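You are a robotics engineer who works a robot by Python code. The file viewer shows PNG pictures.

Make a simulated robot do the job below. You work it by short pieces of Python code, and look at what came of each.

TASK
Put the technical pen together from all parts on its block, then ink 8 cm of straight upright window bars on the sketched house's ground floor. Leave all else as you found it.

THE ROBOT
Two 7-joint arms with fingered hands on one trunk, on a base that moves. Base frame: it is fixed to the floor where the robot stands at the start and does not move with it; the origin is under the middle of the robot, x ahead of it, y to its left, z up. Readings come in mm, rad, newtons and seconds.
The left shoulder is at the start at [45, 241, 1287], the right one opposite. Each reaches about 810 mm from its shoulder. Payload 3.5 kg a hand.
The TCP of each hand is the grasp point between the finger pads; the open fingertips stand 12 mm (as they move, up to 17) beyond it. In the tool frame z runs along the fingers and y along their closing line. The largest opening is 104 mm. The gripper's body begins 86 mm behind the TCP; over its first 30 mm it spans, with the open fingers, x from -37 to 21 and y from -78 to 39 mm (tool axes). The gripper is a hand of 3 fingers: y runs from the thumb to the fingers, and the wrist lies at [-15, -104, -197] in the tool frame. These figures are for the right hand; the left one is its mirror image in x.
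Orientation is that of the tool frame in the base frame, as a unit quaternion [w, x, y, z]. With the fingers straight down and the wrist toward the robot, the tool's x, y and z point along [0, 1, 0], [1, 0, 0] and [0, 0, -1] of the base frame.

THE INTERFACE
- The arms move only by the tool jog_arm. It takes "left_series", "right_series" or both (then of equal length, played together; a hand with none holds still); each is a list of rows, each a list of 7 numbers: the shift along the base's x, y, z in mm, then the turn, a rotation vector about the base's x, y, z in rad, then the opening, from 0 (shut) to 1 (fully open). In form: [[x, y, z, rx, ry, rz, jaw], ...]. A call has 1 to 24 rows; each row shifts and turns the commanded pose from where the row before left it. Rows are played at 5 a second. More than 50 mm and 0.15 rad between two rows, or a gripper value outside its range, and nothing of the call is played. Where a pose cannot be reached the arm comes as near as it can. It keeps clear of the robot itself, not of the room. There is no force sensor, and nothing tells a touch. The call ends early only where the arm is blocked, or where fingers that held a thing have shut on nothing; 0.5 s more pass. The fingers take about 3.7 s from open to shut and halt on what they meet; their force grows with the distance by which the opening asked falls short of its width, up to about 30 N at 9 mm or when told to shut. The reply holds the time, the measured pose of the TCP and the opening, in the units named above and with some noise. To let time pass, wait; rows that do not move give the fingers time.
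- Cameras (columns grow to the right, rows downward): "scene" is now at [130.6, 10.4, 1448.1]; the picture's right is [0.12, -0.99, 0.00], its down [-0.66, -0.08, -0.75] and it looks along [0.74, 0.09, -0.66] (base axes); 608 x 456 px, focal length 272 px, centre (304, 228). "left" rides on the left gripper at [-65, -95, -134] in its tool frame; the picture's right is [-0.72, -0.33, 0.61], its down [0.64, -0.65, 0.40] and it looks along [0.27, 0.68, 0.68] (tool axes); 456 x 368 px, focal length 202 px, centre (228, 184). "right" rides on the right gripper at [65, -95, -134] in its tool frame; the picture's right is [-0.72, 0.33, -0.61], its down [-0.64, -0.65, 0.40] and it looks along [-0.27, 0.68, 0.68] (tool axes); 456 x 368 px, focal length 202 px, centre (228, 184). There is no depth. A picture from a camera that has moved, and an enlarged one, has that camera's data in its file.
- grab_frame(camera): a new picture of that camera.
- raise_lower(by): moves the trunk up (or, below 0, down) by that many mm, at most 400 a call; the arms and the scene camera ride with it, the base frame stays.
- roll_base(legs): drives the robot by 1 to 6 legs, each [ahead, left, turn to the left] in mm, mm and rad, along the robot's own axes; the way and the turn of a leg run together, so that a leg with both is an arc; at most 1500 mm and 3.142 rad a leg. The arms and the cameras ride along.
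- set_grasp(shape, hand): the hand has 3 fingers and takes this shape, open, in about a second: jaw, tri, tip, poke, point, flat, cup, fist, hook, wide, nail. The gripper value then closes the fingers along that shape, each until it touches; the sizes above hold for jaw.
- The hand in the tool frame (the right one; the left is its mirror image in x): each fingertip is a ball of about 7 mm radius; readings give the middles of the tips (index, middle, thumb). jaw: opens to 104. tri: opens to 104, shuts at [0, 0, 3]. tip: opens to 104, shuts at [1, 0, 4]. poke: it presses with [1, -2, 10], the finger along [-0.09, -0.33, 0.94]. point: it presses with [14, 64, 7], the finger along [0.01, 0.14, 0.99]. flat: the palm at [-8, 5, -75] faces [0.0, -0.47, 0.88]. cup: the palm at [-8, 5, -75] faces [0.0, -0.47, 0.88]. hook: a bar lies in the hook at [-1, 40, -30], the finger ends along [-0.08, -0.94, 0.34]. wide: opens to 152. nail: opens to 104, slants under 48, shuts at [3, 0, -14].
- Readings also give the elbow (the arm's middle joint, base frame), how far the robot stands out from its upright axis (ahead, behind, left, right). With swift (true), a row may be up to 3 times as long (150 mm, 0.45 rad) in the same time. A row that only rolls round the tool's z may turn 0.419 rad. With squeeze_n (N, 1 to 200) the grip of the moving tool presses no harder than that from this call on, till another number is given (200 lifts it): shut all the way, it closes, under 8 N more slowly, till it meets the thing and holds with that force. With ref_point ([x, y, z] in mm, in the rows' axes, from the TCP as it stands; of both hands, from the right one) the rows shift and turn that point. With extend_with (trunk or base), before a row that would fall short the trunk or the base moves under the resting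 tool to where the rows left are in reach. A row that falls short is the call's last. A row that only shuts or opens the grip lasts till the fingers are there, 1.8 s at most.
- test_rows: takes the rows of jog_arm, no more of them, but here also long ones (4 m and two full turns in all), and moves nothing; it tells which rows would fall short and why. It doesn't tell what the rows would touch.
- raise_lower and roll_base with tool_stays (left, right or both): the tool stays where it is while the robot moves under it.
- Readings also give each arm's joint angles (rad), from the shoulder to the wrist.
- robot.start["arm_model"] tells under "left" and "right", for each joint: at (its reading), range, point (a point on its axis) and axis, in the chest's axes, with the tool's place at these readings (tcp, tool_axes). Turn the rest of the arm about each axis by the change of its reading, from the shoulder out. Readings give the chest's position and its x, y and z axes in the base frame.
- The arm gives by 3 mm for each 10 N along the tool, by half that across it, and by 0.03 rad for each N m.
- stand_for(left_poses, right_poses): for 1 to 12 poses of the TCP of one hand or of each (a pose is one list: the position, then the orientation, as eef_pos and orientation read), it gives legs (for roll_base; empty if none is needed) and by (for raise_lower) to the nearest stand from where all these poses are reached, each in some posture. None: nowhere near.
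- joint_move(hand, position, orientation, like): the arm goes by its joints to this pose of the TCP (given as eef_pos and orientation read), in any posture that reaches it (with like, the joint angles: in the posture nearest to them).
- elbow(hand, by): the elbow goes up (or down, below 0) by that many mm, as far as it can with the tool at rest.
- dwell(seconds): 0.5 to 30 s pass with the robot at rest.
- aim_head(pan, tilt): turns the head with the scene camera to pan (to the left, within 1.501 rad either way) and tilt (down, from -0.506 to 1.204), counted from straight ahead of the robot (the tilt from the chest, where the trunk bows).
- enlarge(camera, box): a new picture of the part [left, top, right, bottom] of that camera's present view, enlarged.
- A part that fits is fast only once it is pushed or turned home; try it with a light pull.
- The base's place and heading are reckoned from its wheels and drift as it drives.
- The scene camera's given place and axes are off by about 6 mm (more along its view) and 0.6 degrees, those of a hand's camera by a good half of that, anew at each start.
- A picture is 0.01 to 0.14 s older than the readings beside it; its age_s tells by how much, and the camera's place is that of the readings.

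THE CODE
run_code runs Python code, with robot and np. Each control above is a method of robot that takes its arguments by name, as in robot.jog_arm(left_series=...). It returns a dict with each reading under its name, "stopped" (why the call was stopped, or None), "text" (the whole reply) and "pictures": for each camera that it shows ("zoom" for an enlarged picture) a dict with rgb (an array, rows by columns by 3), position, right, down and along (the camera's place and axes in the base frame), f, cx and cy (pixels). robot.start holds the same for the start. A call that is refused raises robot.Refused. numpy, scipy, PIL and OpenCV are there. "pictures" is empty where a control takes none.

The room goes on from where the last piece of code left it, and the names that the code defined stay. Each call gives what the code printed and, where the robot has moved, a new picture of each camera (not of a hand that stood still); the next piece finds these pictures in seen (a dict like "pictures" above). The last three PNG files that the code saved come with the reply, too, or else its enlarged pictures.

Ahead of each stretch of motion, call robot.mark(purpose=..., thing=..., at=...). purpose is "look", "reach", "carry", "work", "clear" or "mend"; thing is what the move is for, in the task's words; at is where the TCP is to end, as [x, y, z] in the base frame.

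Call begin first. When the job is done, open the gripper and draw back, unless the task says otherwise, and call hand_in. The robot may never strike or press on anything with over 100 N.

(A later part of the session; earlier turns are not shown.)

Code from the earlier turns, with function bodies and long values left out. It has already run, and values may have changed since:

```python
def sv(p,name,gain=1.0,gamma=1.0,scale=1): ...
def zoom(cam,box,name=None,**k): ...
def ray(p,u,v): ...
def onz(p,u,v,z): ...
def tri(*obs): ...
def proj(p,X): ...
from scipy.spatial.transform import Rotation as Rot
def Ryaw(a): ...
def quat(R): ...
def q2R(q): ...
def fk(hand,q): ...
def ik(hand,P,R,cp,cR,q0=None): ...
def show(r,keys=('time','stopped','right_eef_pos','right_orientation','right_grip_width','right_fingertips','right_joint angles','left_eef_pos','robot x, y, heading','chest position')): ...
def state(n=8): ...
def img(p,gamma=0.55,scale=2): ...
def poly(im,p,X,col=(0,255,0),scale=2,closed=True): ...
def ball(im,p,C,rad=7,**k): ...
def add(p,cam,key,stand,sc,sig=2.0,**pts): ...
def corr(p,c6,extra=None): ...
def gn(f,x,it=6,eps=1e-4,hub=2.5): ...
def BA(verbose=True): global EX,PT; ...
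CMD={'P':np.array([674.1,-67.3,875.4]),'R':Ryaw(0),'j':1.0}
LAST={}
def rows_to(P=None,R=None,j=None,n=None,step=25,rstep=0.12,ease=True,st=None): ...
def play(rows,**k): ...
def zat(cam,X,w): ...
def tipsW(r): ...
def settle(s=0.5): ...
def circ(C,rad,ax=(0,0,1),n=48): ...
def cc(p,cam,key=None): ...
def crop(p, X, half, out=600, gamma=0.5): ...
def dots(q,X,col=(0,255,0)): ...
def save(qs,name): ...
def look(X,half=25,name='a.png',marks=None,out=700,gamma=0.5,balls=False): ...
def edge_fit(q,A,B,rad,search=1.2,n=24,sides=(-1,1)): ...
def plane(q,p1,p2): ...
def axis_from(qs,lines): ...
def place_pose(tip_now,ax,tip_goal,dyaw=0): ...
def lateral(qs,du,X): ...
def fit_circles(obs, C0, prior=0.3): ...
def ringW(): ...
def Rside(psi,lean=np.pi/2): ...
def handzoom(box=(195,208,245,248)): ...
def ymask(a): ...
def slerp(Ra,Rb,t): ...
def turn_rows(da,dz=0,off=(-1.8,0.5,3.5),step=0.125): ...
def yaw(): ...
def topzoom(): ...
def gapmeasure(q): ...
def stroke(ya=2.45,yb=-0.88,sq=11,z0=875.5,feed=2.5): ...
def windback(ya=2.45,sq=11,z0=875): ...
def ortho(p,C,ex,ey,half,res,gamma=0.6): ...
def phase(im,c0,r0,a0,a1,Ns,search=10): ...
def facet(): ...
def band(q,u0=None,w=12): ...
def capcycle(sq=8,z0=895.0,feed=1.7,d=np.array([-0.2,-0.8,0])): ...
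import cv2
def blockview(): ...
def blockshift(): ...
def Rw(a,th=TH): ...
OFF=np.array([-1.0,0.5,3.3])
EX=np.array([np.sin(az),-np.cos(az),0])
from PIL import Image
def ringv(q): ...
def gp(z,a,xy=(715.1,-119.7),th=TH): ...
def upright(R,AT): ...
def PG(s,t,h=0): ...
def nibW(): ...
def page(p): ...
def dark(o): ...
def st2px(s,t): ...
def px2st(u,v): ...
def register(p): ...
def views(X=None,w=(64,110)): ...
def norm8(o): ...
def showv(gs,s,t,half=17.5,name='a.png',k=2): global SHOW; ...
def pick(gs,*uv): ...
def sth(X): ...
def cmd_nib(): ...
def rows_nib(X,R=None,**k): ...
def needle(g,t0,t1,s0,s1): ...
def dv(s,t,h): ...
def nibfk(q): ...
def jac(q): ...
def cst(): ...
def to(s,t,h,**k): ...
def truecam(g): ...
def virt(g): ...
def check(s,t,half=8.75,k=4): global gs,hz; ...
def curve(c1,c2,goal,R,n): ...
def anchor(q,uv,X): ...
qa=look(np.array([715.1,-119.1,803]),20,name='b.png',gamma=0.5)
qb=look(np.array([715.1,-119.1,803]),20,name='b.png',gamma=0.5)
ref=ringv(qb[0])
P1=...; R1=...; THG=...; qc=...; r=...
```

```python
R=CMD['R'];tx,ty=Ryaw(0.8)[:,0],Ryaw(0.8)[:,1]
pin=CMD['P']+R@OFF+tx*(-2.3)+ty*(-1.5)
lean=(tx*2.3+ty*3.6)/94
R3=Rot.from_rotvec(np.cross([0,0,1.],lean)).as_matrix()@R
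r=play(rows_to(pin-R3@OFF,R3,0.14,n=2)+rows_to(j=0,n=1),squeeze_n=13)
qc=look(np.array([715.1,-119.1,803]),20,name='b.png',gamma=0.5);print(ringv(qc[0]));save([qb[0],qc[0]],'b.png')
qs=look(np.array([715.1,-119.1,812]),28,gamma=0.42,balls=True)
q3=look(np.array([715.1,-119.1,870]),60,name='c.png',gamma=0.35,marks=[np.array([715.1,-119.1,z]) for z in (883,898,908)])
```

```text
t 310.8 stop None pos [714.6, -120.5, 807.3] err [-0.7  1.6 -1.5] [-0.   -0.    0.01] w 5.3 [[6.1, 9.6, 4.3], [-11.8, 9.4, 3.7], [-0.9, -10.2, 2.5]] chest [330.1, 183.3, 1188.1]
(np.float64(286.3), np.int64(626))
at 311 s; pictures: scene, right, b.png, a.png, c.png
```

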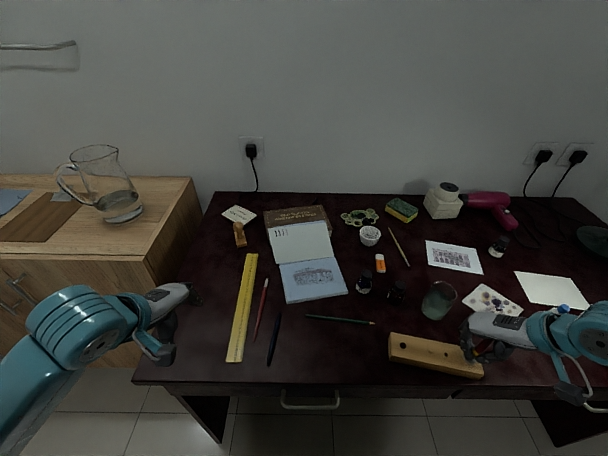

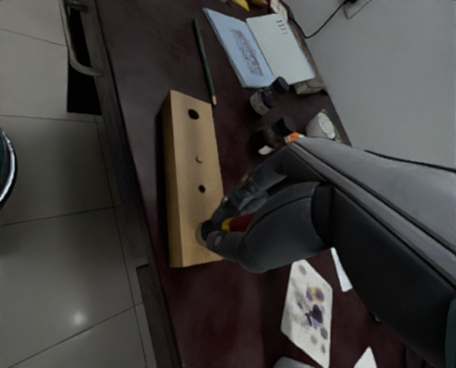

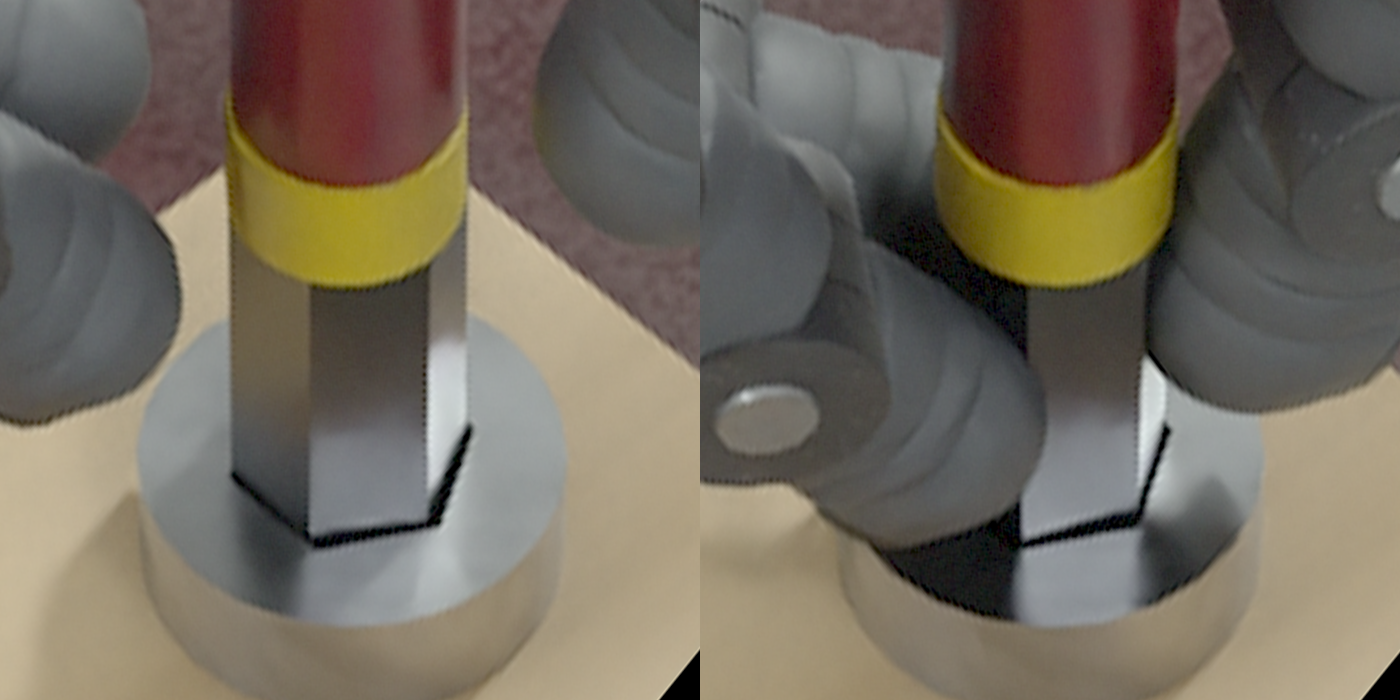

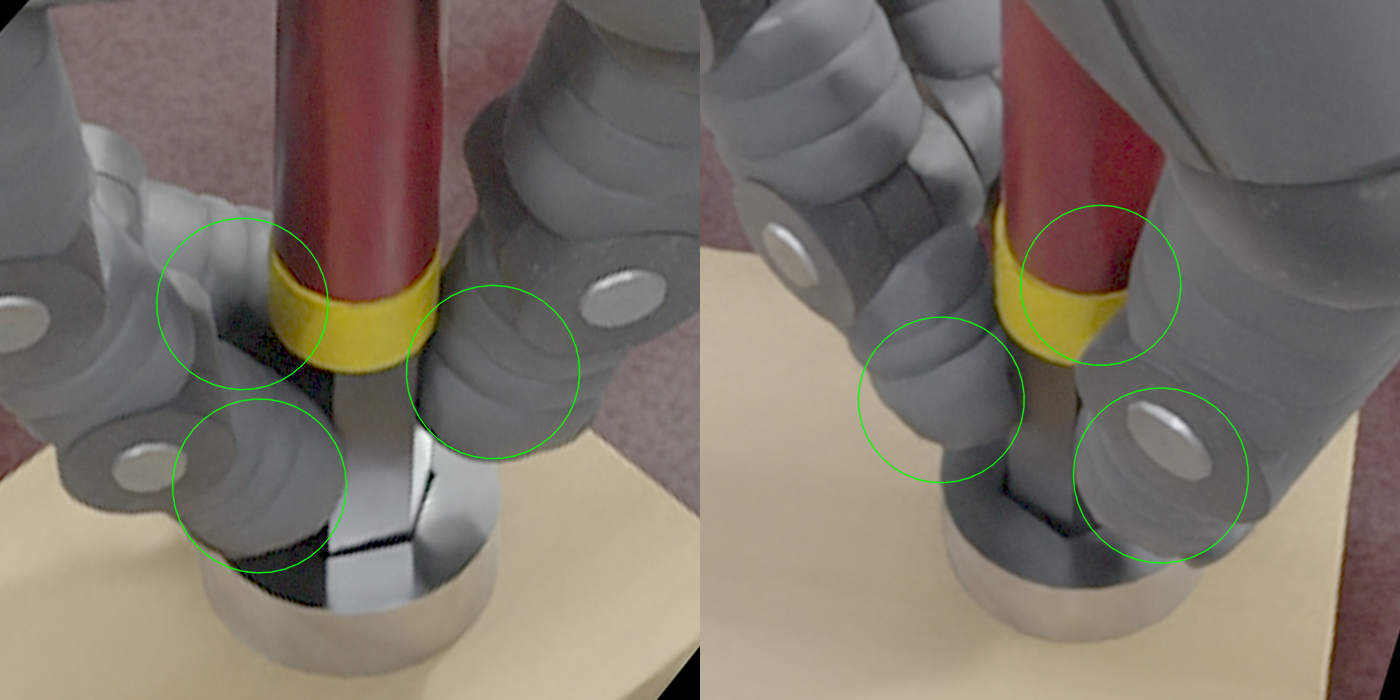

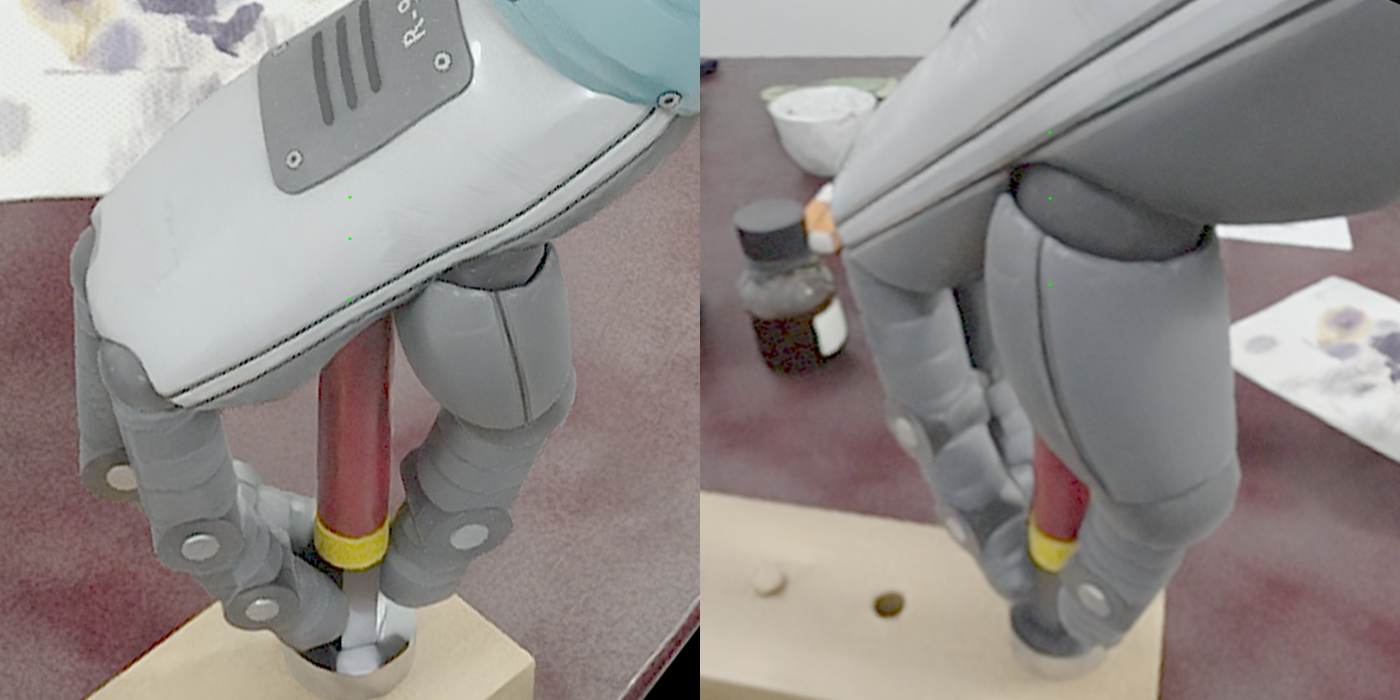

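```python
GRIP2=dict(P=CMD['P'].copy(),R=CMD['R'].copy())
AT=CMD['R'].T@(np.array([0,0,1.])-ty*0.017);AT/=np.linalg.norm(AT)
NT=CMD['R'].T@(np.array([715.3,-118.9,760.0])-CMD['P']);print(NT,AT)
RL=Rot.from_rotvec(EX*np.radians(8)).as_matrix()@upright(CMD['R'],AT)
goal=PG(-56.3,26,14)-RL@NT
st=dict(CMD);t=robot.test_rows(right_series=rows_to(goal,RL,n=6,st=st)+rows_nib(PG(-64,10,-1),RL,n=2,st=st)+rows_nib(PG(35,20,-1),RL,n=3,st=st));print(t['text'])
robot.mark(purpose='carry',thing='technical pen, from its block to the sketch',at=[float(x) for x in goal])
if 'every row is in reach' in t['text']:
    r=play(rows_to(CMD['P']+[0,0,13],n=3)+rows_to(CMD['P']+[0,0,30],n=2)+curve(np.array([0,35,75]),np.array([-40,-80,70]),goal,RL,17))
    blockshift()
    hz=zoom('right',[152,210,228,271]);HZ=hz
    Image.fromarray((hz['rgb']/255.).__pow__(0.5).__mul__(255).astype(np.uint8)).save('b.png')
    gs=views();showv(gs,-55,27,half=17.5,k=2)
```

```text
[ 3.39  6.68 48.33] [-0.02 -0.11 -0.99]
every row is in reach
right fingertips at the last pose, as now bent (base frame): [[921.0, 179.0, 800.0], [933.0, 167.0, 801.0], [912.0, 161.0, 801.0]]
t 315.7 stop None pos [897.2, 258.6, 818.3] err [ 1.   2.7 -2.7] [-0.    0.    0.01] w 2.8 [[6.2, 8.2, 3.9], [-11.1, 7.1, 3.3], [-0.5, -10.1, 3.0]] chest [330.2, 183.2, 1187.9]
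block end shift [0.25 0.  ] 0.98
scene 0.98 [[1.0, 0.0010000000474974513, 0.7509999871253967], [0.0, 1.0, 0.8339999914169312]]
right 0.98 [[0.9909999966621399, -0.0, 11.24899959564209], [0.0010000000474974513, 0.9940000176429749, -7.550000190734863]]
at 316 s; pictures: scene, right, b.png, a.png
```

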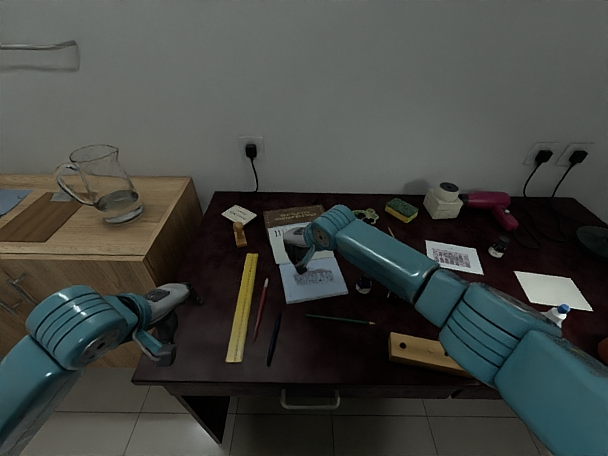

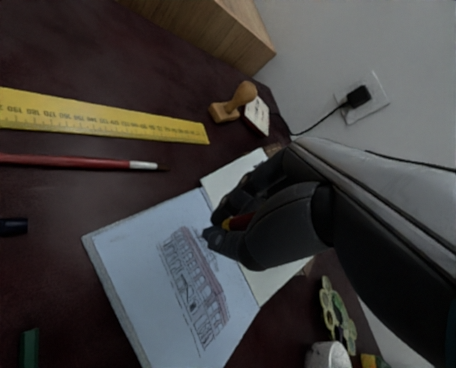

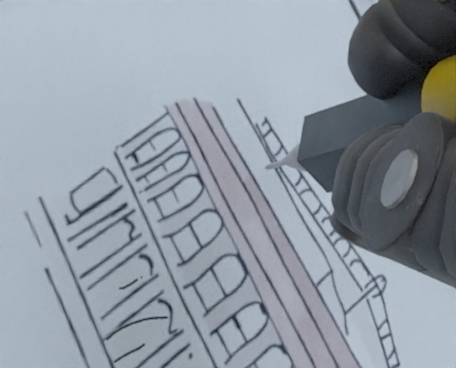

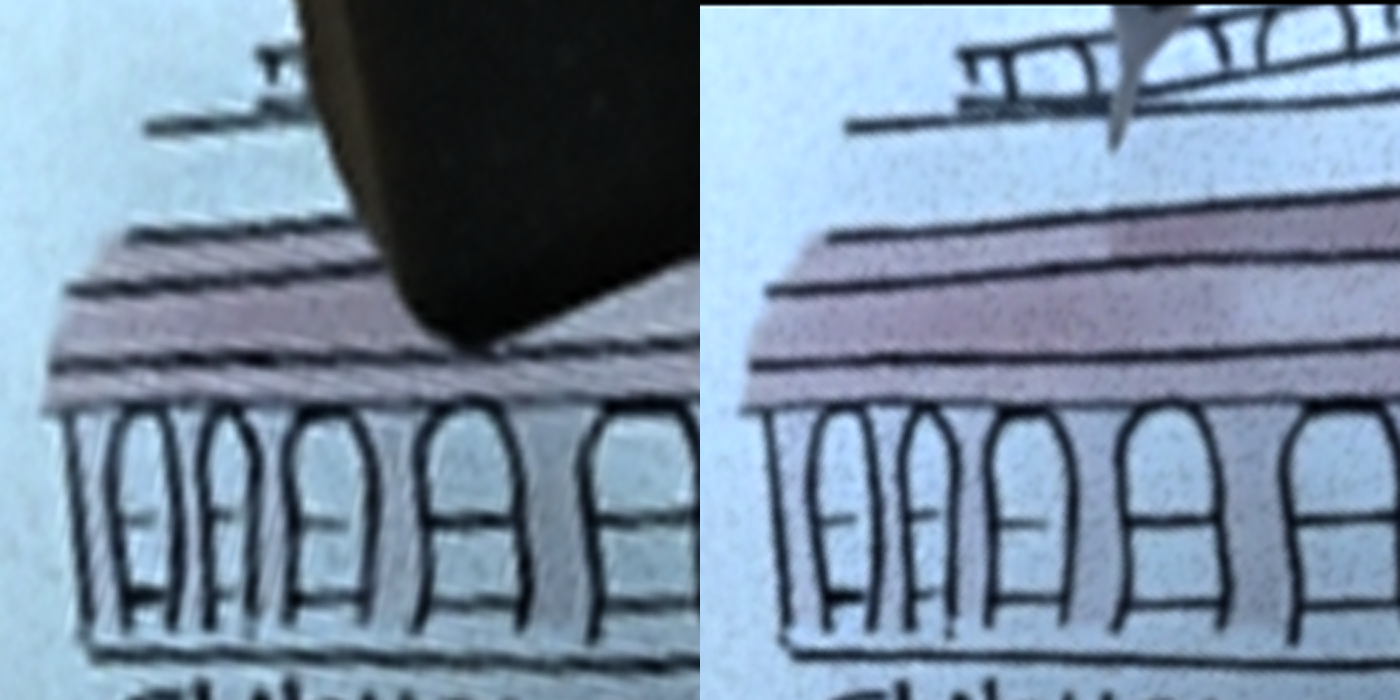

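```python
pc=truecam(gs[1]);print(sth(pc['position']))
X=PG(-55-17.5+(1113-700)/20,27+17.5-152/20);d=X-pc['position'];d/=np.linalg.norm(d)
Rr=q2R(LAST['right_orientation']);camT=Rr.T@(gs[1]['p']['position']-np.array(LAST['right_eef_pos']));dT=Rr.T@d
lam=(47.3-camT[2])/dT[2];n=pc['position']+lam*d;print('nib',sth(n),'tool',camT+lam*dT,'cmd',sth(cmd_nib()))
NT=CMD['R'].T@(n-CMD['P'])
RL=Rot.from_rotvec(EX*np.radians(9)).as_matrix()@Rot.from_rotvec([0,0,0.25]).as_matrix()@upright(CMD['R'],AT)
r=play(rows_nib(PG(-56.4,22,9.5),RL,n=2)+rows_nib(PG(-56.4,17,6),RL,n=2))
hz=zoom('right',[152,210,228,271])
Image.fromarray((np.hstack([HZ['rgb'],hz['rgb']])/255.).__pow__(0.5).__mul__(255).astype(np.uint8)).save('b.png')
gs=views();showv(gs,-55,22,half=8.75,k=4);print(r['right_joint angles'],r['right_elbow'])
```

```text
[-81.61 -95.71 182.69]
nib [-54.17  26.58  14.22] tool [-1.93  4.49 47.3 ] cmd [-56.3  26.   14. ]
t 316.8 stop None pos [885.2, 254.5, 811.2] err [-0.6 -0.1 -1.5] [-0.   -0.    0.01] w 1.5 [[5.3, 9.1, 4.6], [-11.2, 6.6, 4.1], [-0.3, -10.4, 3.7]] chest [330.1, 183.2, 1188.2]
scene 0.98 [[1.0, 0.0, -0.16200000047683716], [-0.0, 1.0, -0.9290000200271606]]
right 0.98 [[0.9990000128746033, 0.0010000000474974513, 6.160999774932861], [0.0010000000474974513, 1.0010000467300415, 10.756999969482422]]
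[1.271, -0.03, -1.37, 0.826, 1.136, -0.756, -0.258] [622.6, -20.8, 1063.1]
at 317 s; pictures: scene, right, b.png, a.png
```

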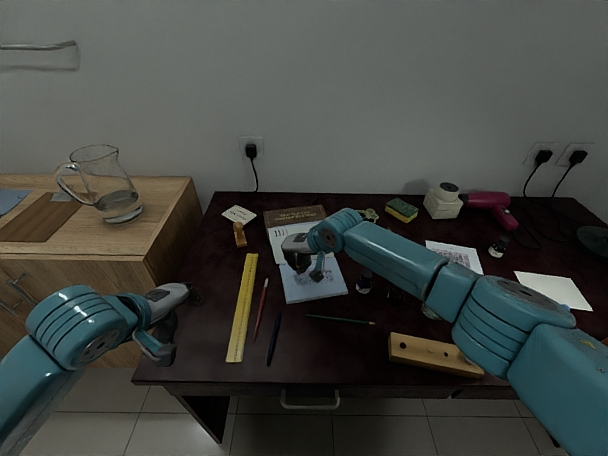

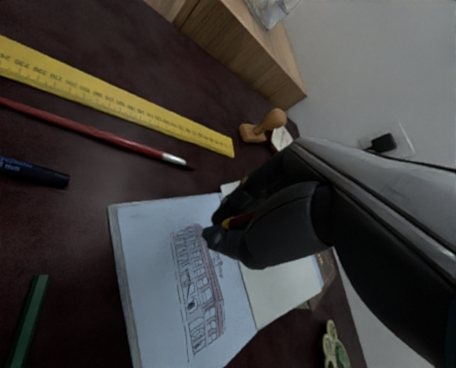

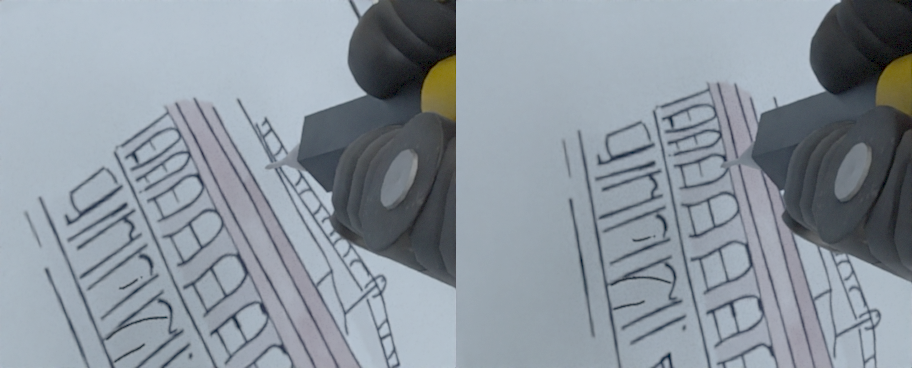

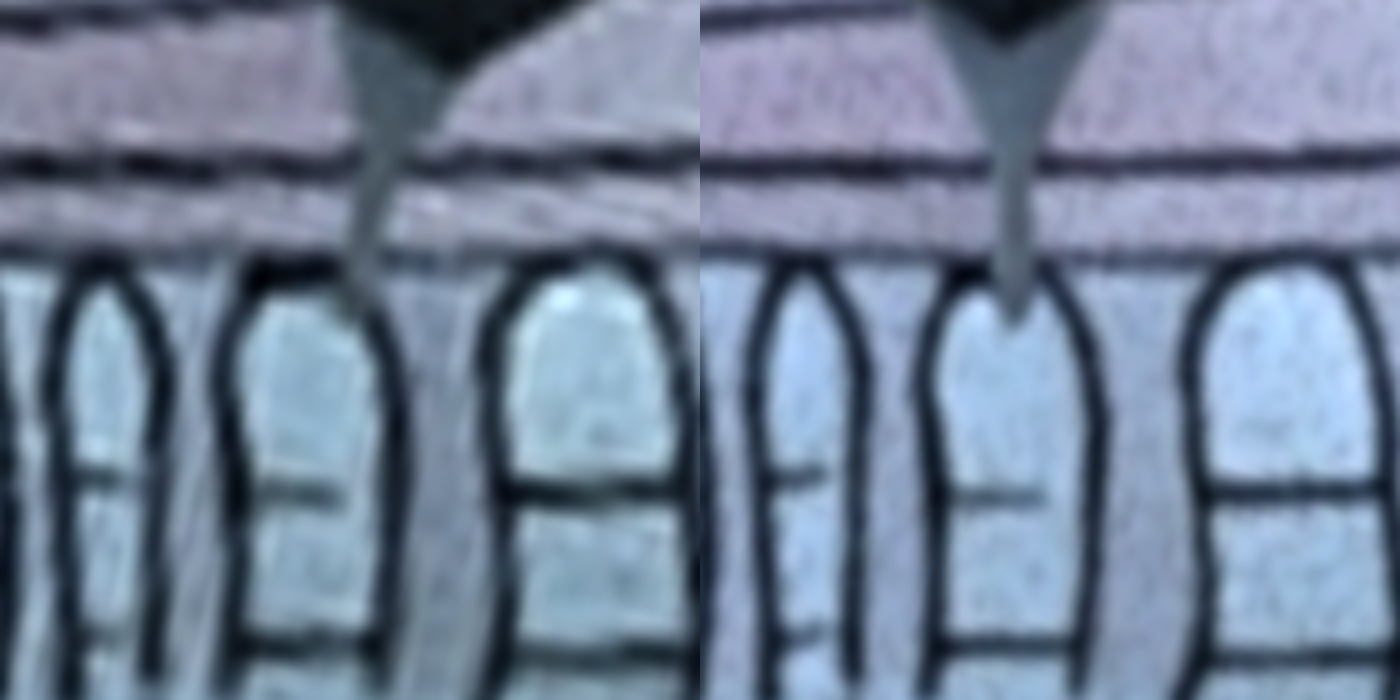

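```python
n=pick(gs,(346,328),(1013,331));hc=pick(gs,(455,78),(1005,48));print(sth(n),sth(hc))
pc=truecam(gs[1]);print(sth(pc['position']))
X=PG(-55-8.75+(1013-700)/40,22+8.75-331/40);d=X-pc['position'];d/=np.linalg.norm(d);n2=pc['position']+lam*d;print(sth(n2))
hest=np.mean([sth(n)[2],sth(hc)[2]-21.6+1.1,sth(n2)[2]]);n=X+d*hest/d[2];print(sth(n))
A=np.array([pc['right'],pc['down'],pc['along']]);NC=A@(n-pc['position'])
PD=CMD['P'].copy();ND=sth(n);NT=CMD['R'].T@(n-CMD['P']);HZ=hz
J=jac(np.array(LAST['right_joint angles']))
for d in ([0,-1,0],[0,0,-1]): print(d,1000*np.linalg.pinv(J)@np.r_[d,0,0,0])
def check(s,t,half=8.75,k=4):
    global gs,hz
    hz=zoom('right',[152,210,228,271])
    Image.fromarray((np.hstack([HZ['rgb'],hz['rgb']])/255.).__pow__(0.5).__mul__(255).astype(np.uint8)).save('b.png')
    gs=views();showv(gs,s,t,half=half,k=k);print('cmd',cst(),'reading',sth(nibW()),'camera',virt(gs[1]))
r=play(to(-56.3,10.6,1.7,n=3))
check(-55,8)
```

```text
res [0.06, 0.06]
res [0.14, 0.14]
[-55.98  18.02   5.79] [-56.33   8.98  25.19]
[ -58.53 -111.64  172.83]
[-56.03  17.09   6.94]
[-56.01  17.97   5.81]
[0, -1, 0] [-0.92  4.91 -1.81 10.45 -4.54 -1.16  7.99]
[0, 0, -1] [-1.46 -1.4  -0.07 -3.56  0.61  2.12 -2.55]
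t 317.8 stop None pos [878.4, 254.8, 806.4] err [-0.3  2.3 -2.2] [ 0.   -0.    0.01] w 1.5 [[5.3, 9.1, 4.6], [-11.2, 6.6, 4.1], [-0.3, -10.4, 3.7]] chest [330.1, 183.3, 1188.2]
scene 0.97 [[1.0, 0.0010000000474974513, -0.2290000021457672], [-0.0, 1.0, 0.38999998569488525]]
right 0.97 [[1.0, 0.0010000000474974513, 15.590999603271484], [0.0010000000474974513, 1.0019999742507935, -8.913999557495117]]
cmd [-56.3  10.6   1.7] reading [-58.63  11.06  -0.47] camera [-56.96   9.61   1.86]
at 318 s; pictures: scene, right, b.png, a.png
```

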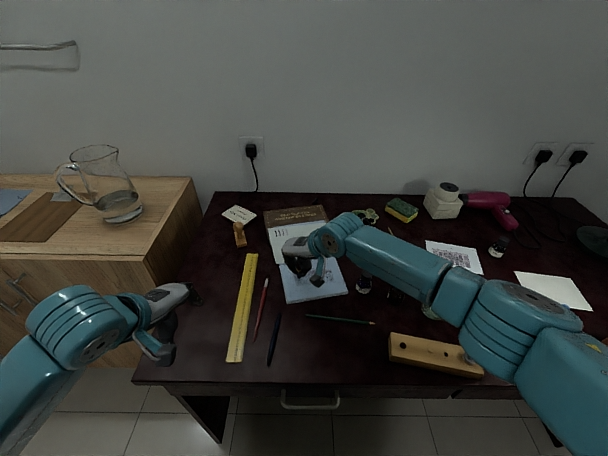

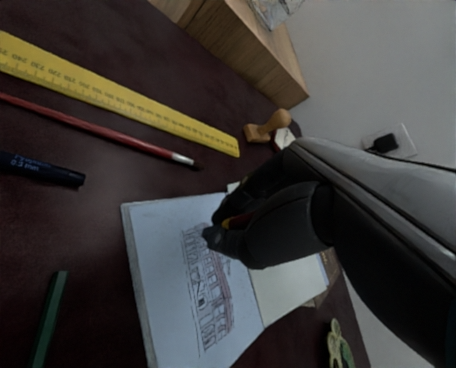

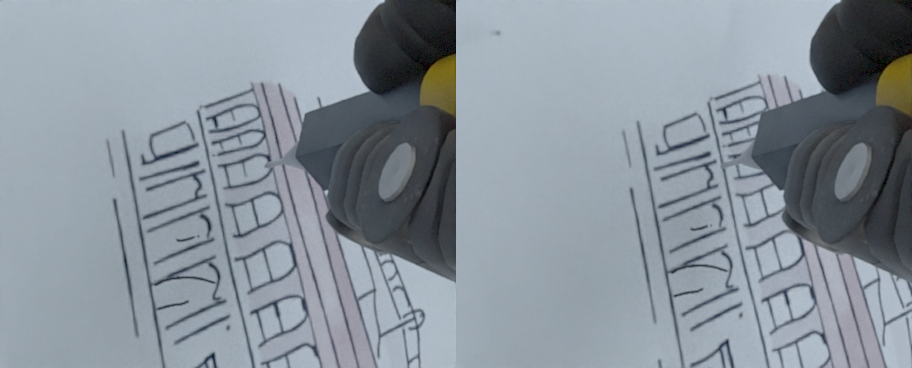

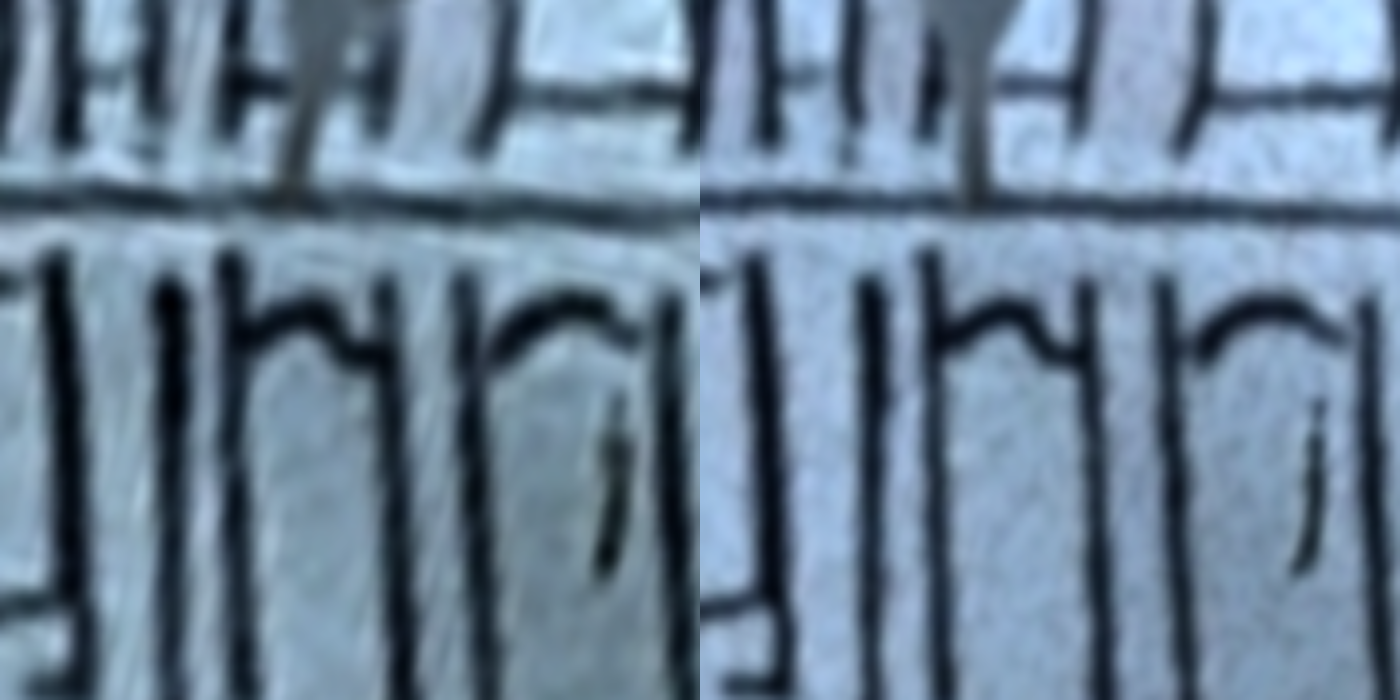

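```python
PD=CMD['P'].copy();ND=np.array([-56.9,10.0,1.7])
robot.mark(purpose='work',thing="ink upright window bars on the sketched house's ground floor",at=[float(x) for x in CMD['P']+dv(0.8,-12.5,-1.7)])
r=play(to(-56.3,9.1,0,n=1)+to(-56.25,7.4,-1.2,n=1)+to(-56.2,-0.8,-1.2,n=4))
check(-55,4)
```

```text
t 319.4 stop None pos [867.9, 249.1, 804.0] err [-0.8  0.6 -1.7] [-0.    0.    0.01] w 1.7 [[6.5, 8.7, 4.4], [-11.2, 6.6, 4.1], [-1.2, -9.7, 3.5]] chest [330.2, 183.3, 1187.8]
scene 0.97 [[1.0, -0.0, -0.09799999743700027], [-0.0, 0.9990000128746033, 0.43799999356269836]]
right 0.97 [[0.996999979019165, 0.0010000000474974513, 11.293000221252441], [0.0010000000474974513, 0.9990000128746033, 3.555999994277954]]
cmd [-56.2  -0.8  -1.2] reading [-56.51  -0.83  -2.89] camera [-55.24  -0.22  -0.72]
at 319 s; pictures: scene, right, b.png, a.png
```

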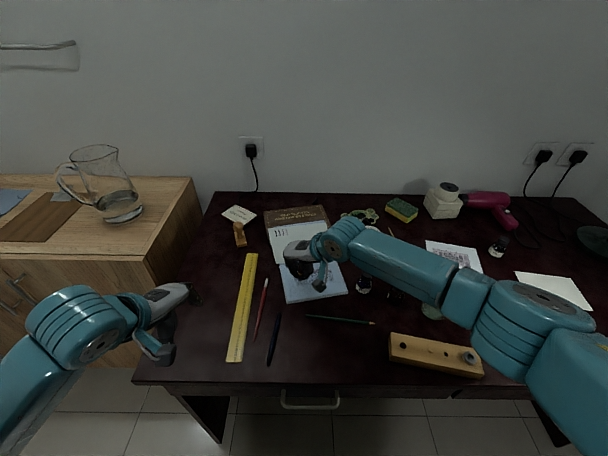

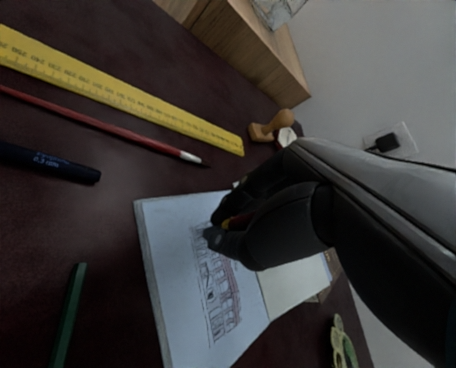

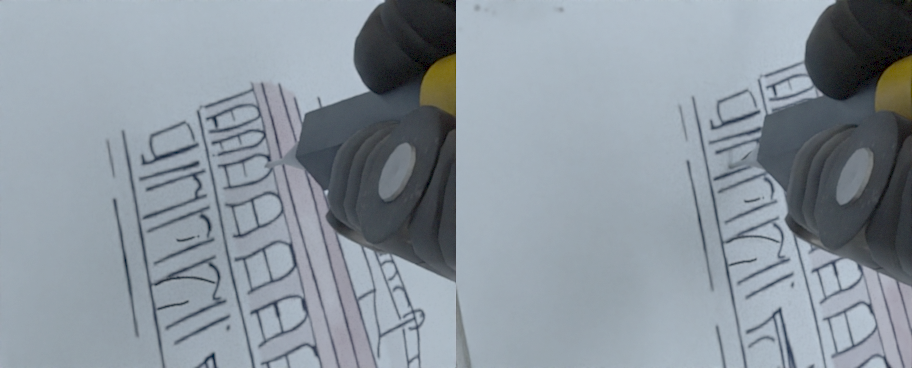

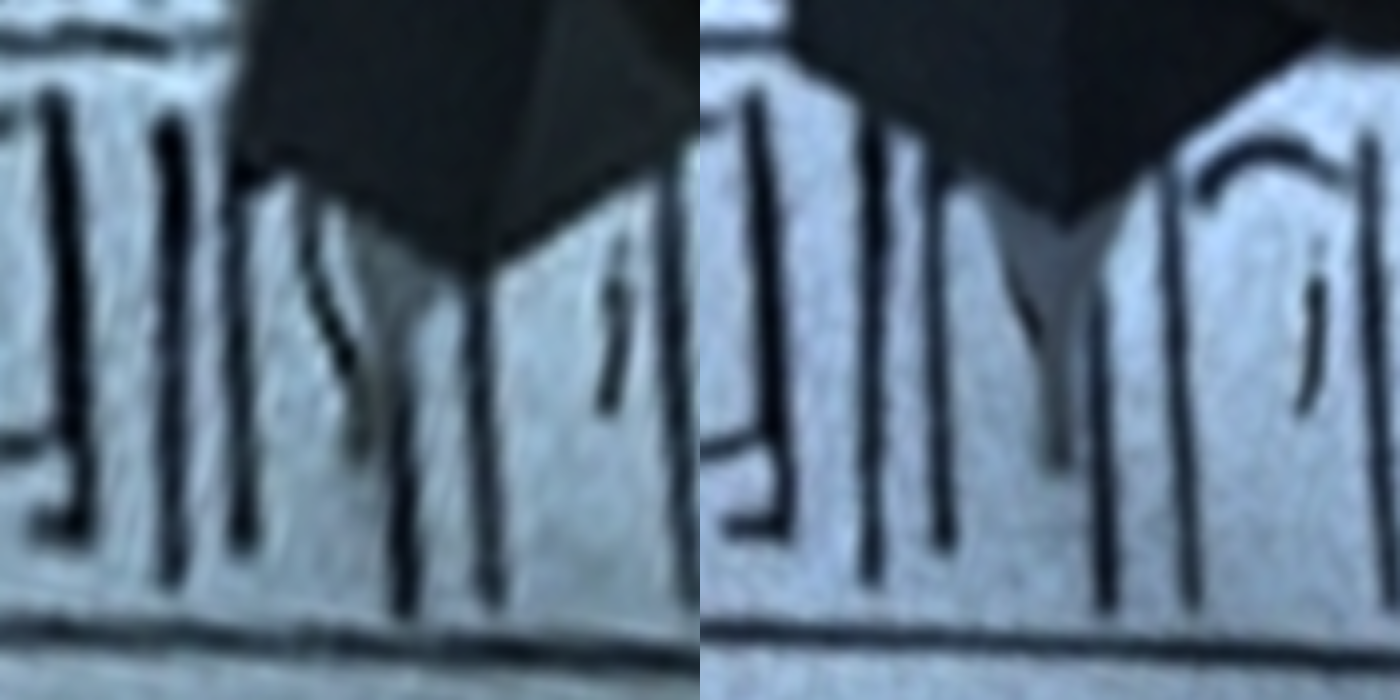

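```python
r=play(to(-56.3,-2.8,-1.1,n=1)+to(-56.3,-4.6,0.4,n=1)+to(-56.3,-7,3.5,n=1)+to(-55,-2,8,n=1)+to(-50.8,20,9,n=2)+to(-50.6,22,8.5,n=1))
check(-52,5)
print(r['right_joint angles'],r['right_elbow'])
```

```text
t 321.2 stop None pos [891.3, 252.9, 814.7] err [-0.8  2.5 -0.7] [-0.    0.    0.01] w 2.4 [[6.5, 8.7, 4.4], [-11.2, 6.6, 4.1], [-1.2, -9.7, 3.5]] chest [330.1, 183.3, 1188.0]
scene 0.98 [[1.0, 0.0, -0.43700000643730164], [-0.0, 1.0, 0.5920000076293945]]
right 0.97 [[0.9909999966621399, 0.0020000000949949026, 9.89900016784668], [-0.0, 0.9929999709129333, 11.583000183105469]]
cmd [-50.6  22.    8.5] reading [-52.7   22.44   7.78] camera [-51.25  22.01   8.47]
[1.307, -0.03, -1.429, 0.798, 1.216, -0.731, -0.276] [625.5, -18.7, 1068.8]
at 321 s; pictures: scene, right, b.png, a.png
```

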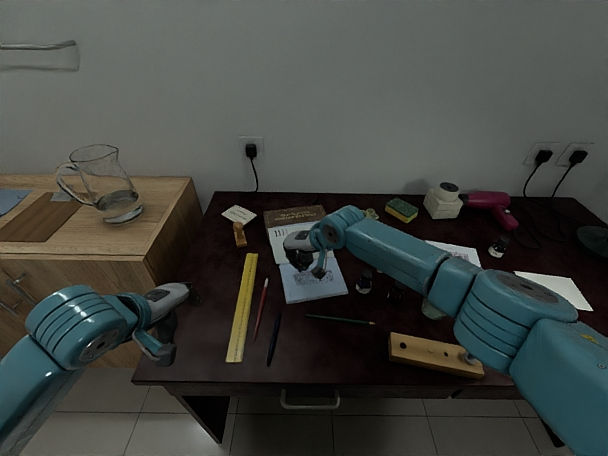

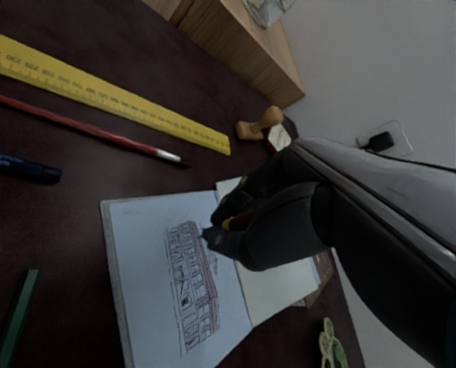

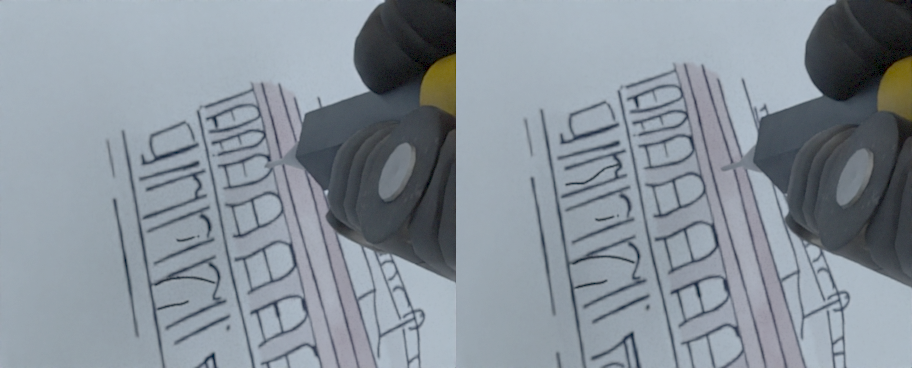

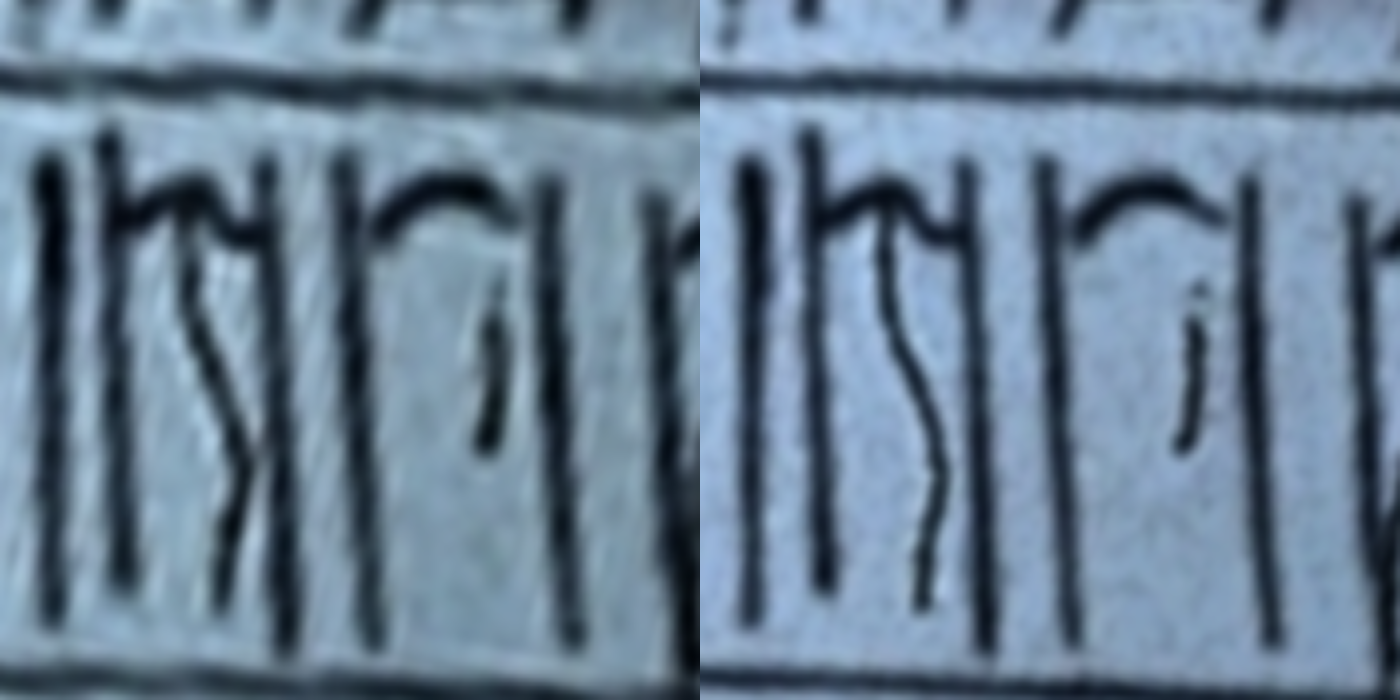

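```python
def sweep(s,ttop,tbot,press=1.5,nseg=3,slope=0.65,run=5):
    ta=ttop-(press-0.1)/slope;tb=tbot+1.0;st_=(ta-tb)/nseg;rows=[]
    for i in range(run-1,-1,-1): rows+=to(s,ta+i*st_,-press+0.1+slope*i*st_,n=1)
    for i in range(1,nseg+1): rows+=to(s,ta-i*st_,-press+(0.2 if i==nseg else 0),n=1)
    rows+=to(s,tb-st_,-press+0.2+0.8*st_,n=1)+to(s,tb-2*st_,4.5,n=1)
    return rows
def runup(s,t=22,h=8.5):
    c=cst();d=abs(s-c[0]);n=max(2,int(np.ceil(np.hypot(d,25)/16)))
    return to(c[0]+0.1*(s-c[0]),c[1]+3,8,n=1)+to(s-0.05*(s-c[0]),t-2,h+0.8,n=n)+to(s,t,h,n=1)
r=play(sweep(-50.9,9.0,-3.0)+runup(-35.0,21.5))
check(-47,5)
print(r['right_joint angles'],r['right_elbow'])
```

```text
t 324.4 stop None pos [895.7, 236.5, 812.9] err [-0.9  1.1 -2.5] [-0.    0.    0.01] w 2.4 [[6.5, 8.7, 4.4], [-11.2, 6.6, 4.1], [-1.2, -9.7, 3.5]] chest [330.2, 183.3, 1188.0]
scene 0.98 [[1.0, 0.0010000000474974513, -0.6389999985694885], [-0.0, 1.0, 0.6269999742507935]]
right 0.97 [[0.9909999966621399, 0.0010000000474974513, 13.706999778747559], [0.0010000000474974513, 0.9929999709129333, 8.052000045776367]]
cmd [-35.   21.5   8.5] reading [-35.75  21.44   5.98] camera [-34.93  21.69   8.52]
[1.302, 0.007, -1.41, 0.817, 1.229, -0.738, -0.309] [626.9, -29.3, 1066.3]
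at 324 s; pictures: scene, right, b.png, a.png
```

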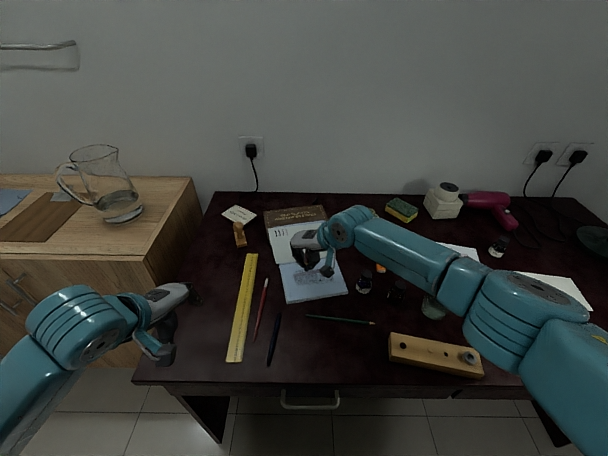

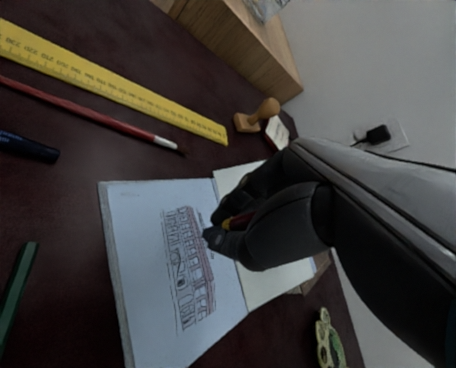

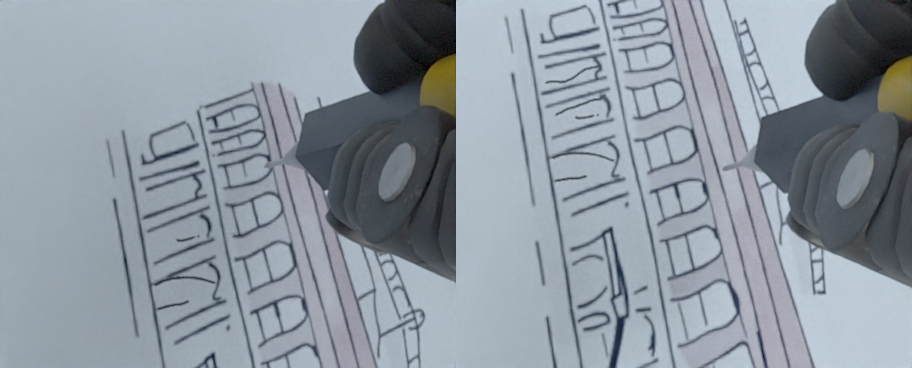

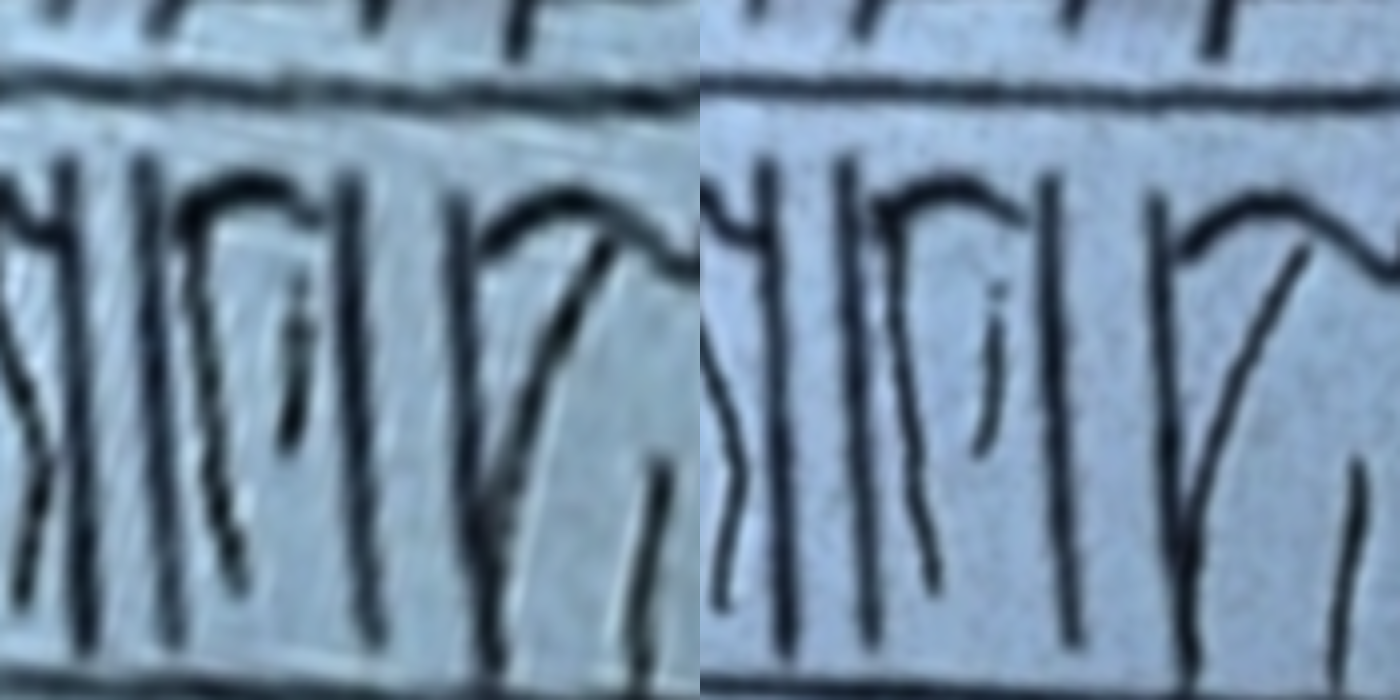

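```python
def sweep(s,ttop,tbot,press=1.5,nseg=3,slope=0.65,run=5,drift=0.11,ds=0):
    ta=ttop+0.3-(press-0.1)/slope;tb=tbot-0.8;st_=(ta-tb)/nseg;rows=[];c=cst()
    S=lambda t: s+0.2-(drift*max(0,ttop-t))+ds*max(0,ttop-t)/(ttop-tbot)
    for i in range(run-1,-1,-1):
        rows+=to(S(ta+i*st_)+((c[0]-S(99))*0.4 if i==run-1 else 0),ta+i*st_,-press+0.1+slope*i*st_,n=1)
    for i in range(1,nseg+1): rows+=to(S(ta-i*st_),ta-i*st_,-press+(0.2 if i==nseg else 0),n=1)
    rows+=to(S(tb-st_),tb-st_,-press+0.2+0.8*st_,n=1)+to(S(tb-st_),tb-2*st_,4.5,n=1)
    return rows
r=play(sweep(-39.1,7.2,-3.4,ds=-0.6)+runup(-11.3,20.5))
check(-42,4)
print(r['right_joint angles'],r['right_elbow'])
```

```text
t 327.7 stop None pos [903.0, 213.2, 813.4] err [-0.1  0.6 -2. ] [0.   0.   0.01] w 2.5 [[7.3, 7.7, 3.9], [-11.2, 6.6, 4.1], [0.9, -9.6, 2.8]] chest [330.2, 183.2, 1187.9]
scene 0.97 [[1.0, 0.0, -0.1899999976158142], [-0.0, 1.0, 0.46700000762939453]]
right 0.97 [[0.9940000176429749, 0.003000000026077032, 4.9039998054504395], [-0.0010000000474974513, 0.9959999918937683, -11.008000373840332]]
cmd [-11.3  20.5   8.5] reading [-11.51  21.11   6.5 ] camera [-10.3   20.55   9.02]
[1.295, 0.063, -1.382, 0.846, 1.248, -0.75, -0.36] [628.6, -48.3, 1067.0]
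at 328 s; pictures: scene, right, b.png, a.png
```

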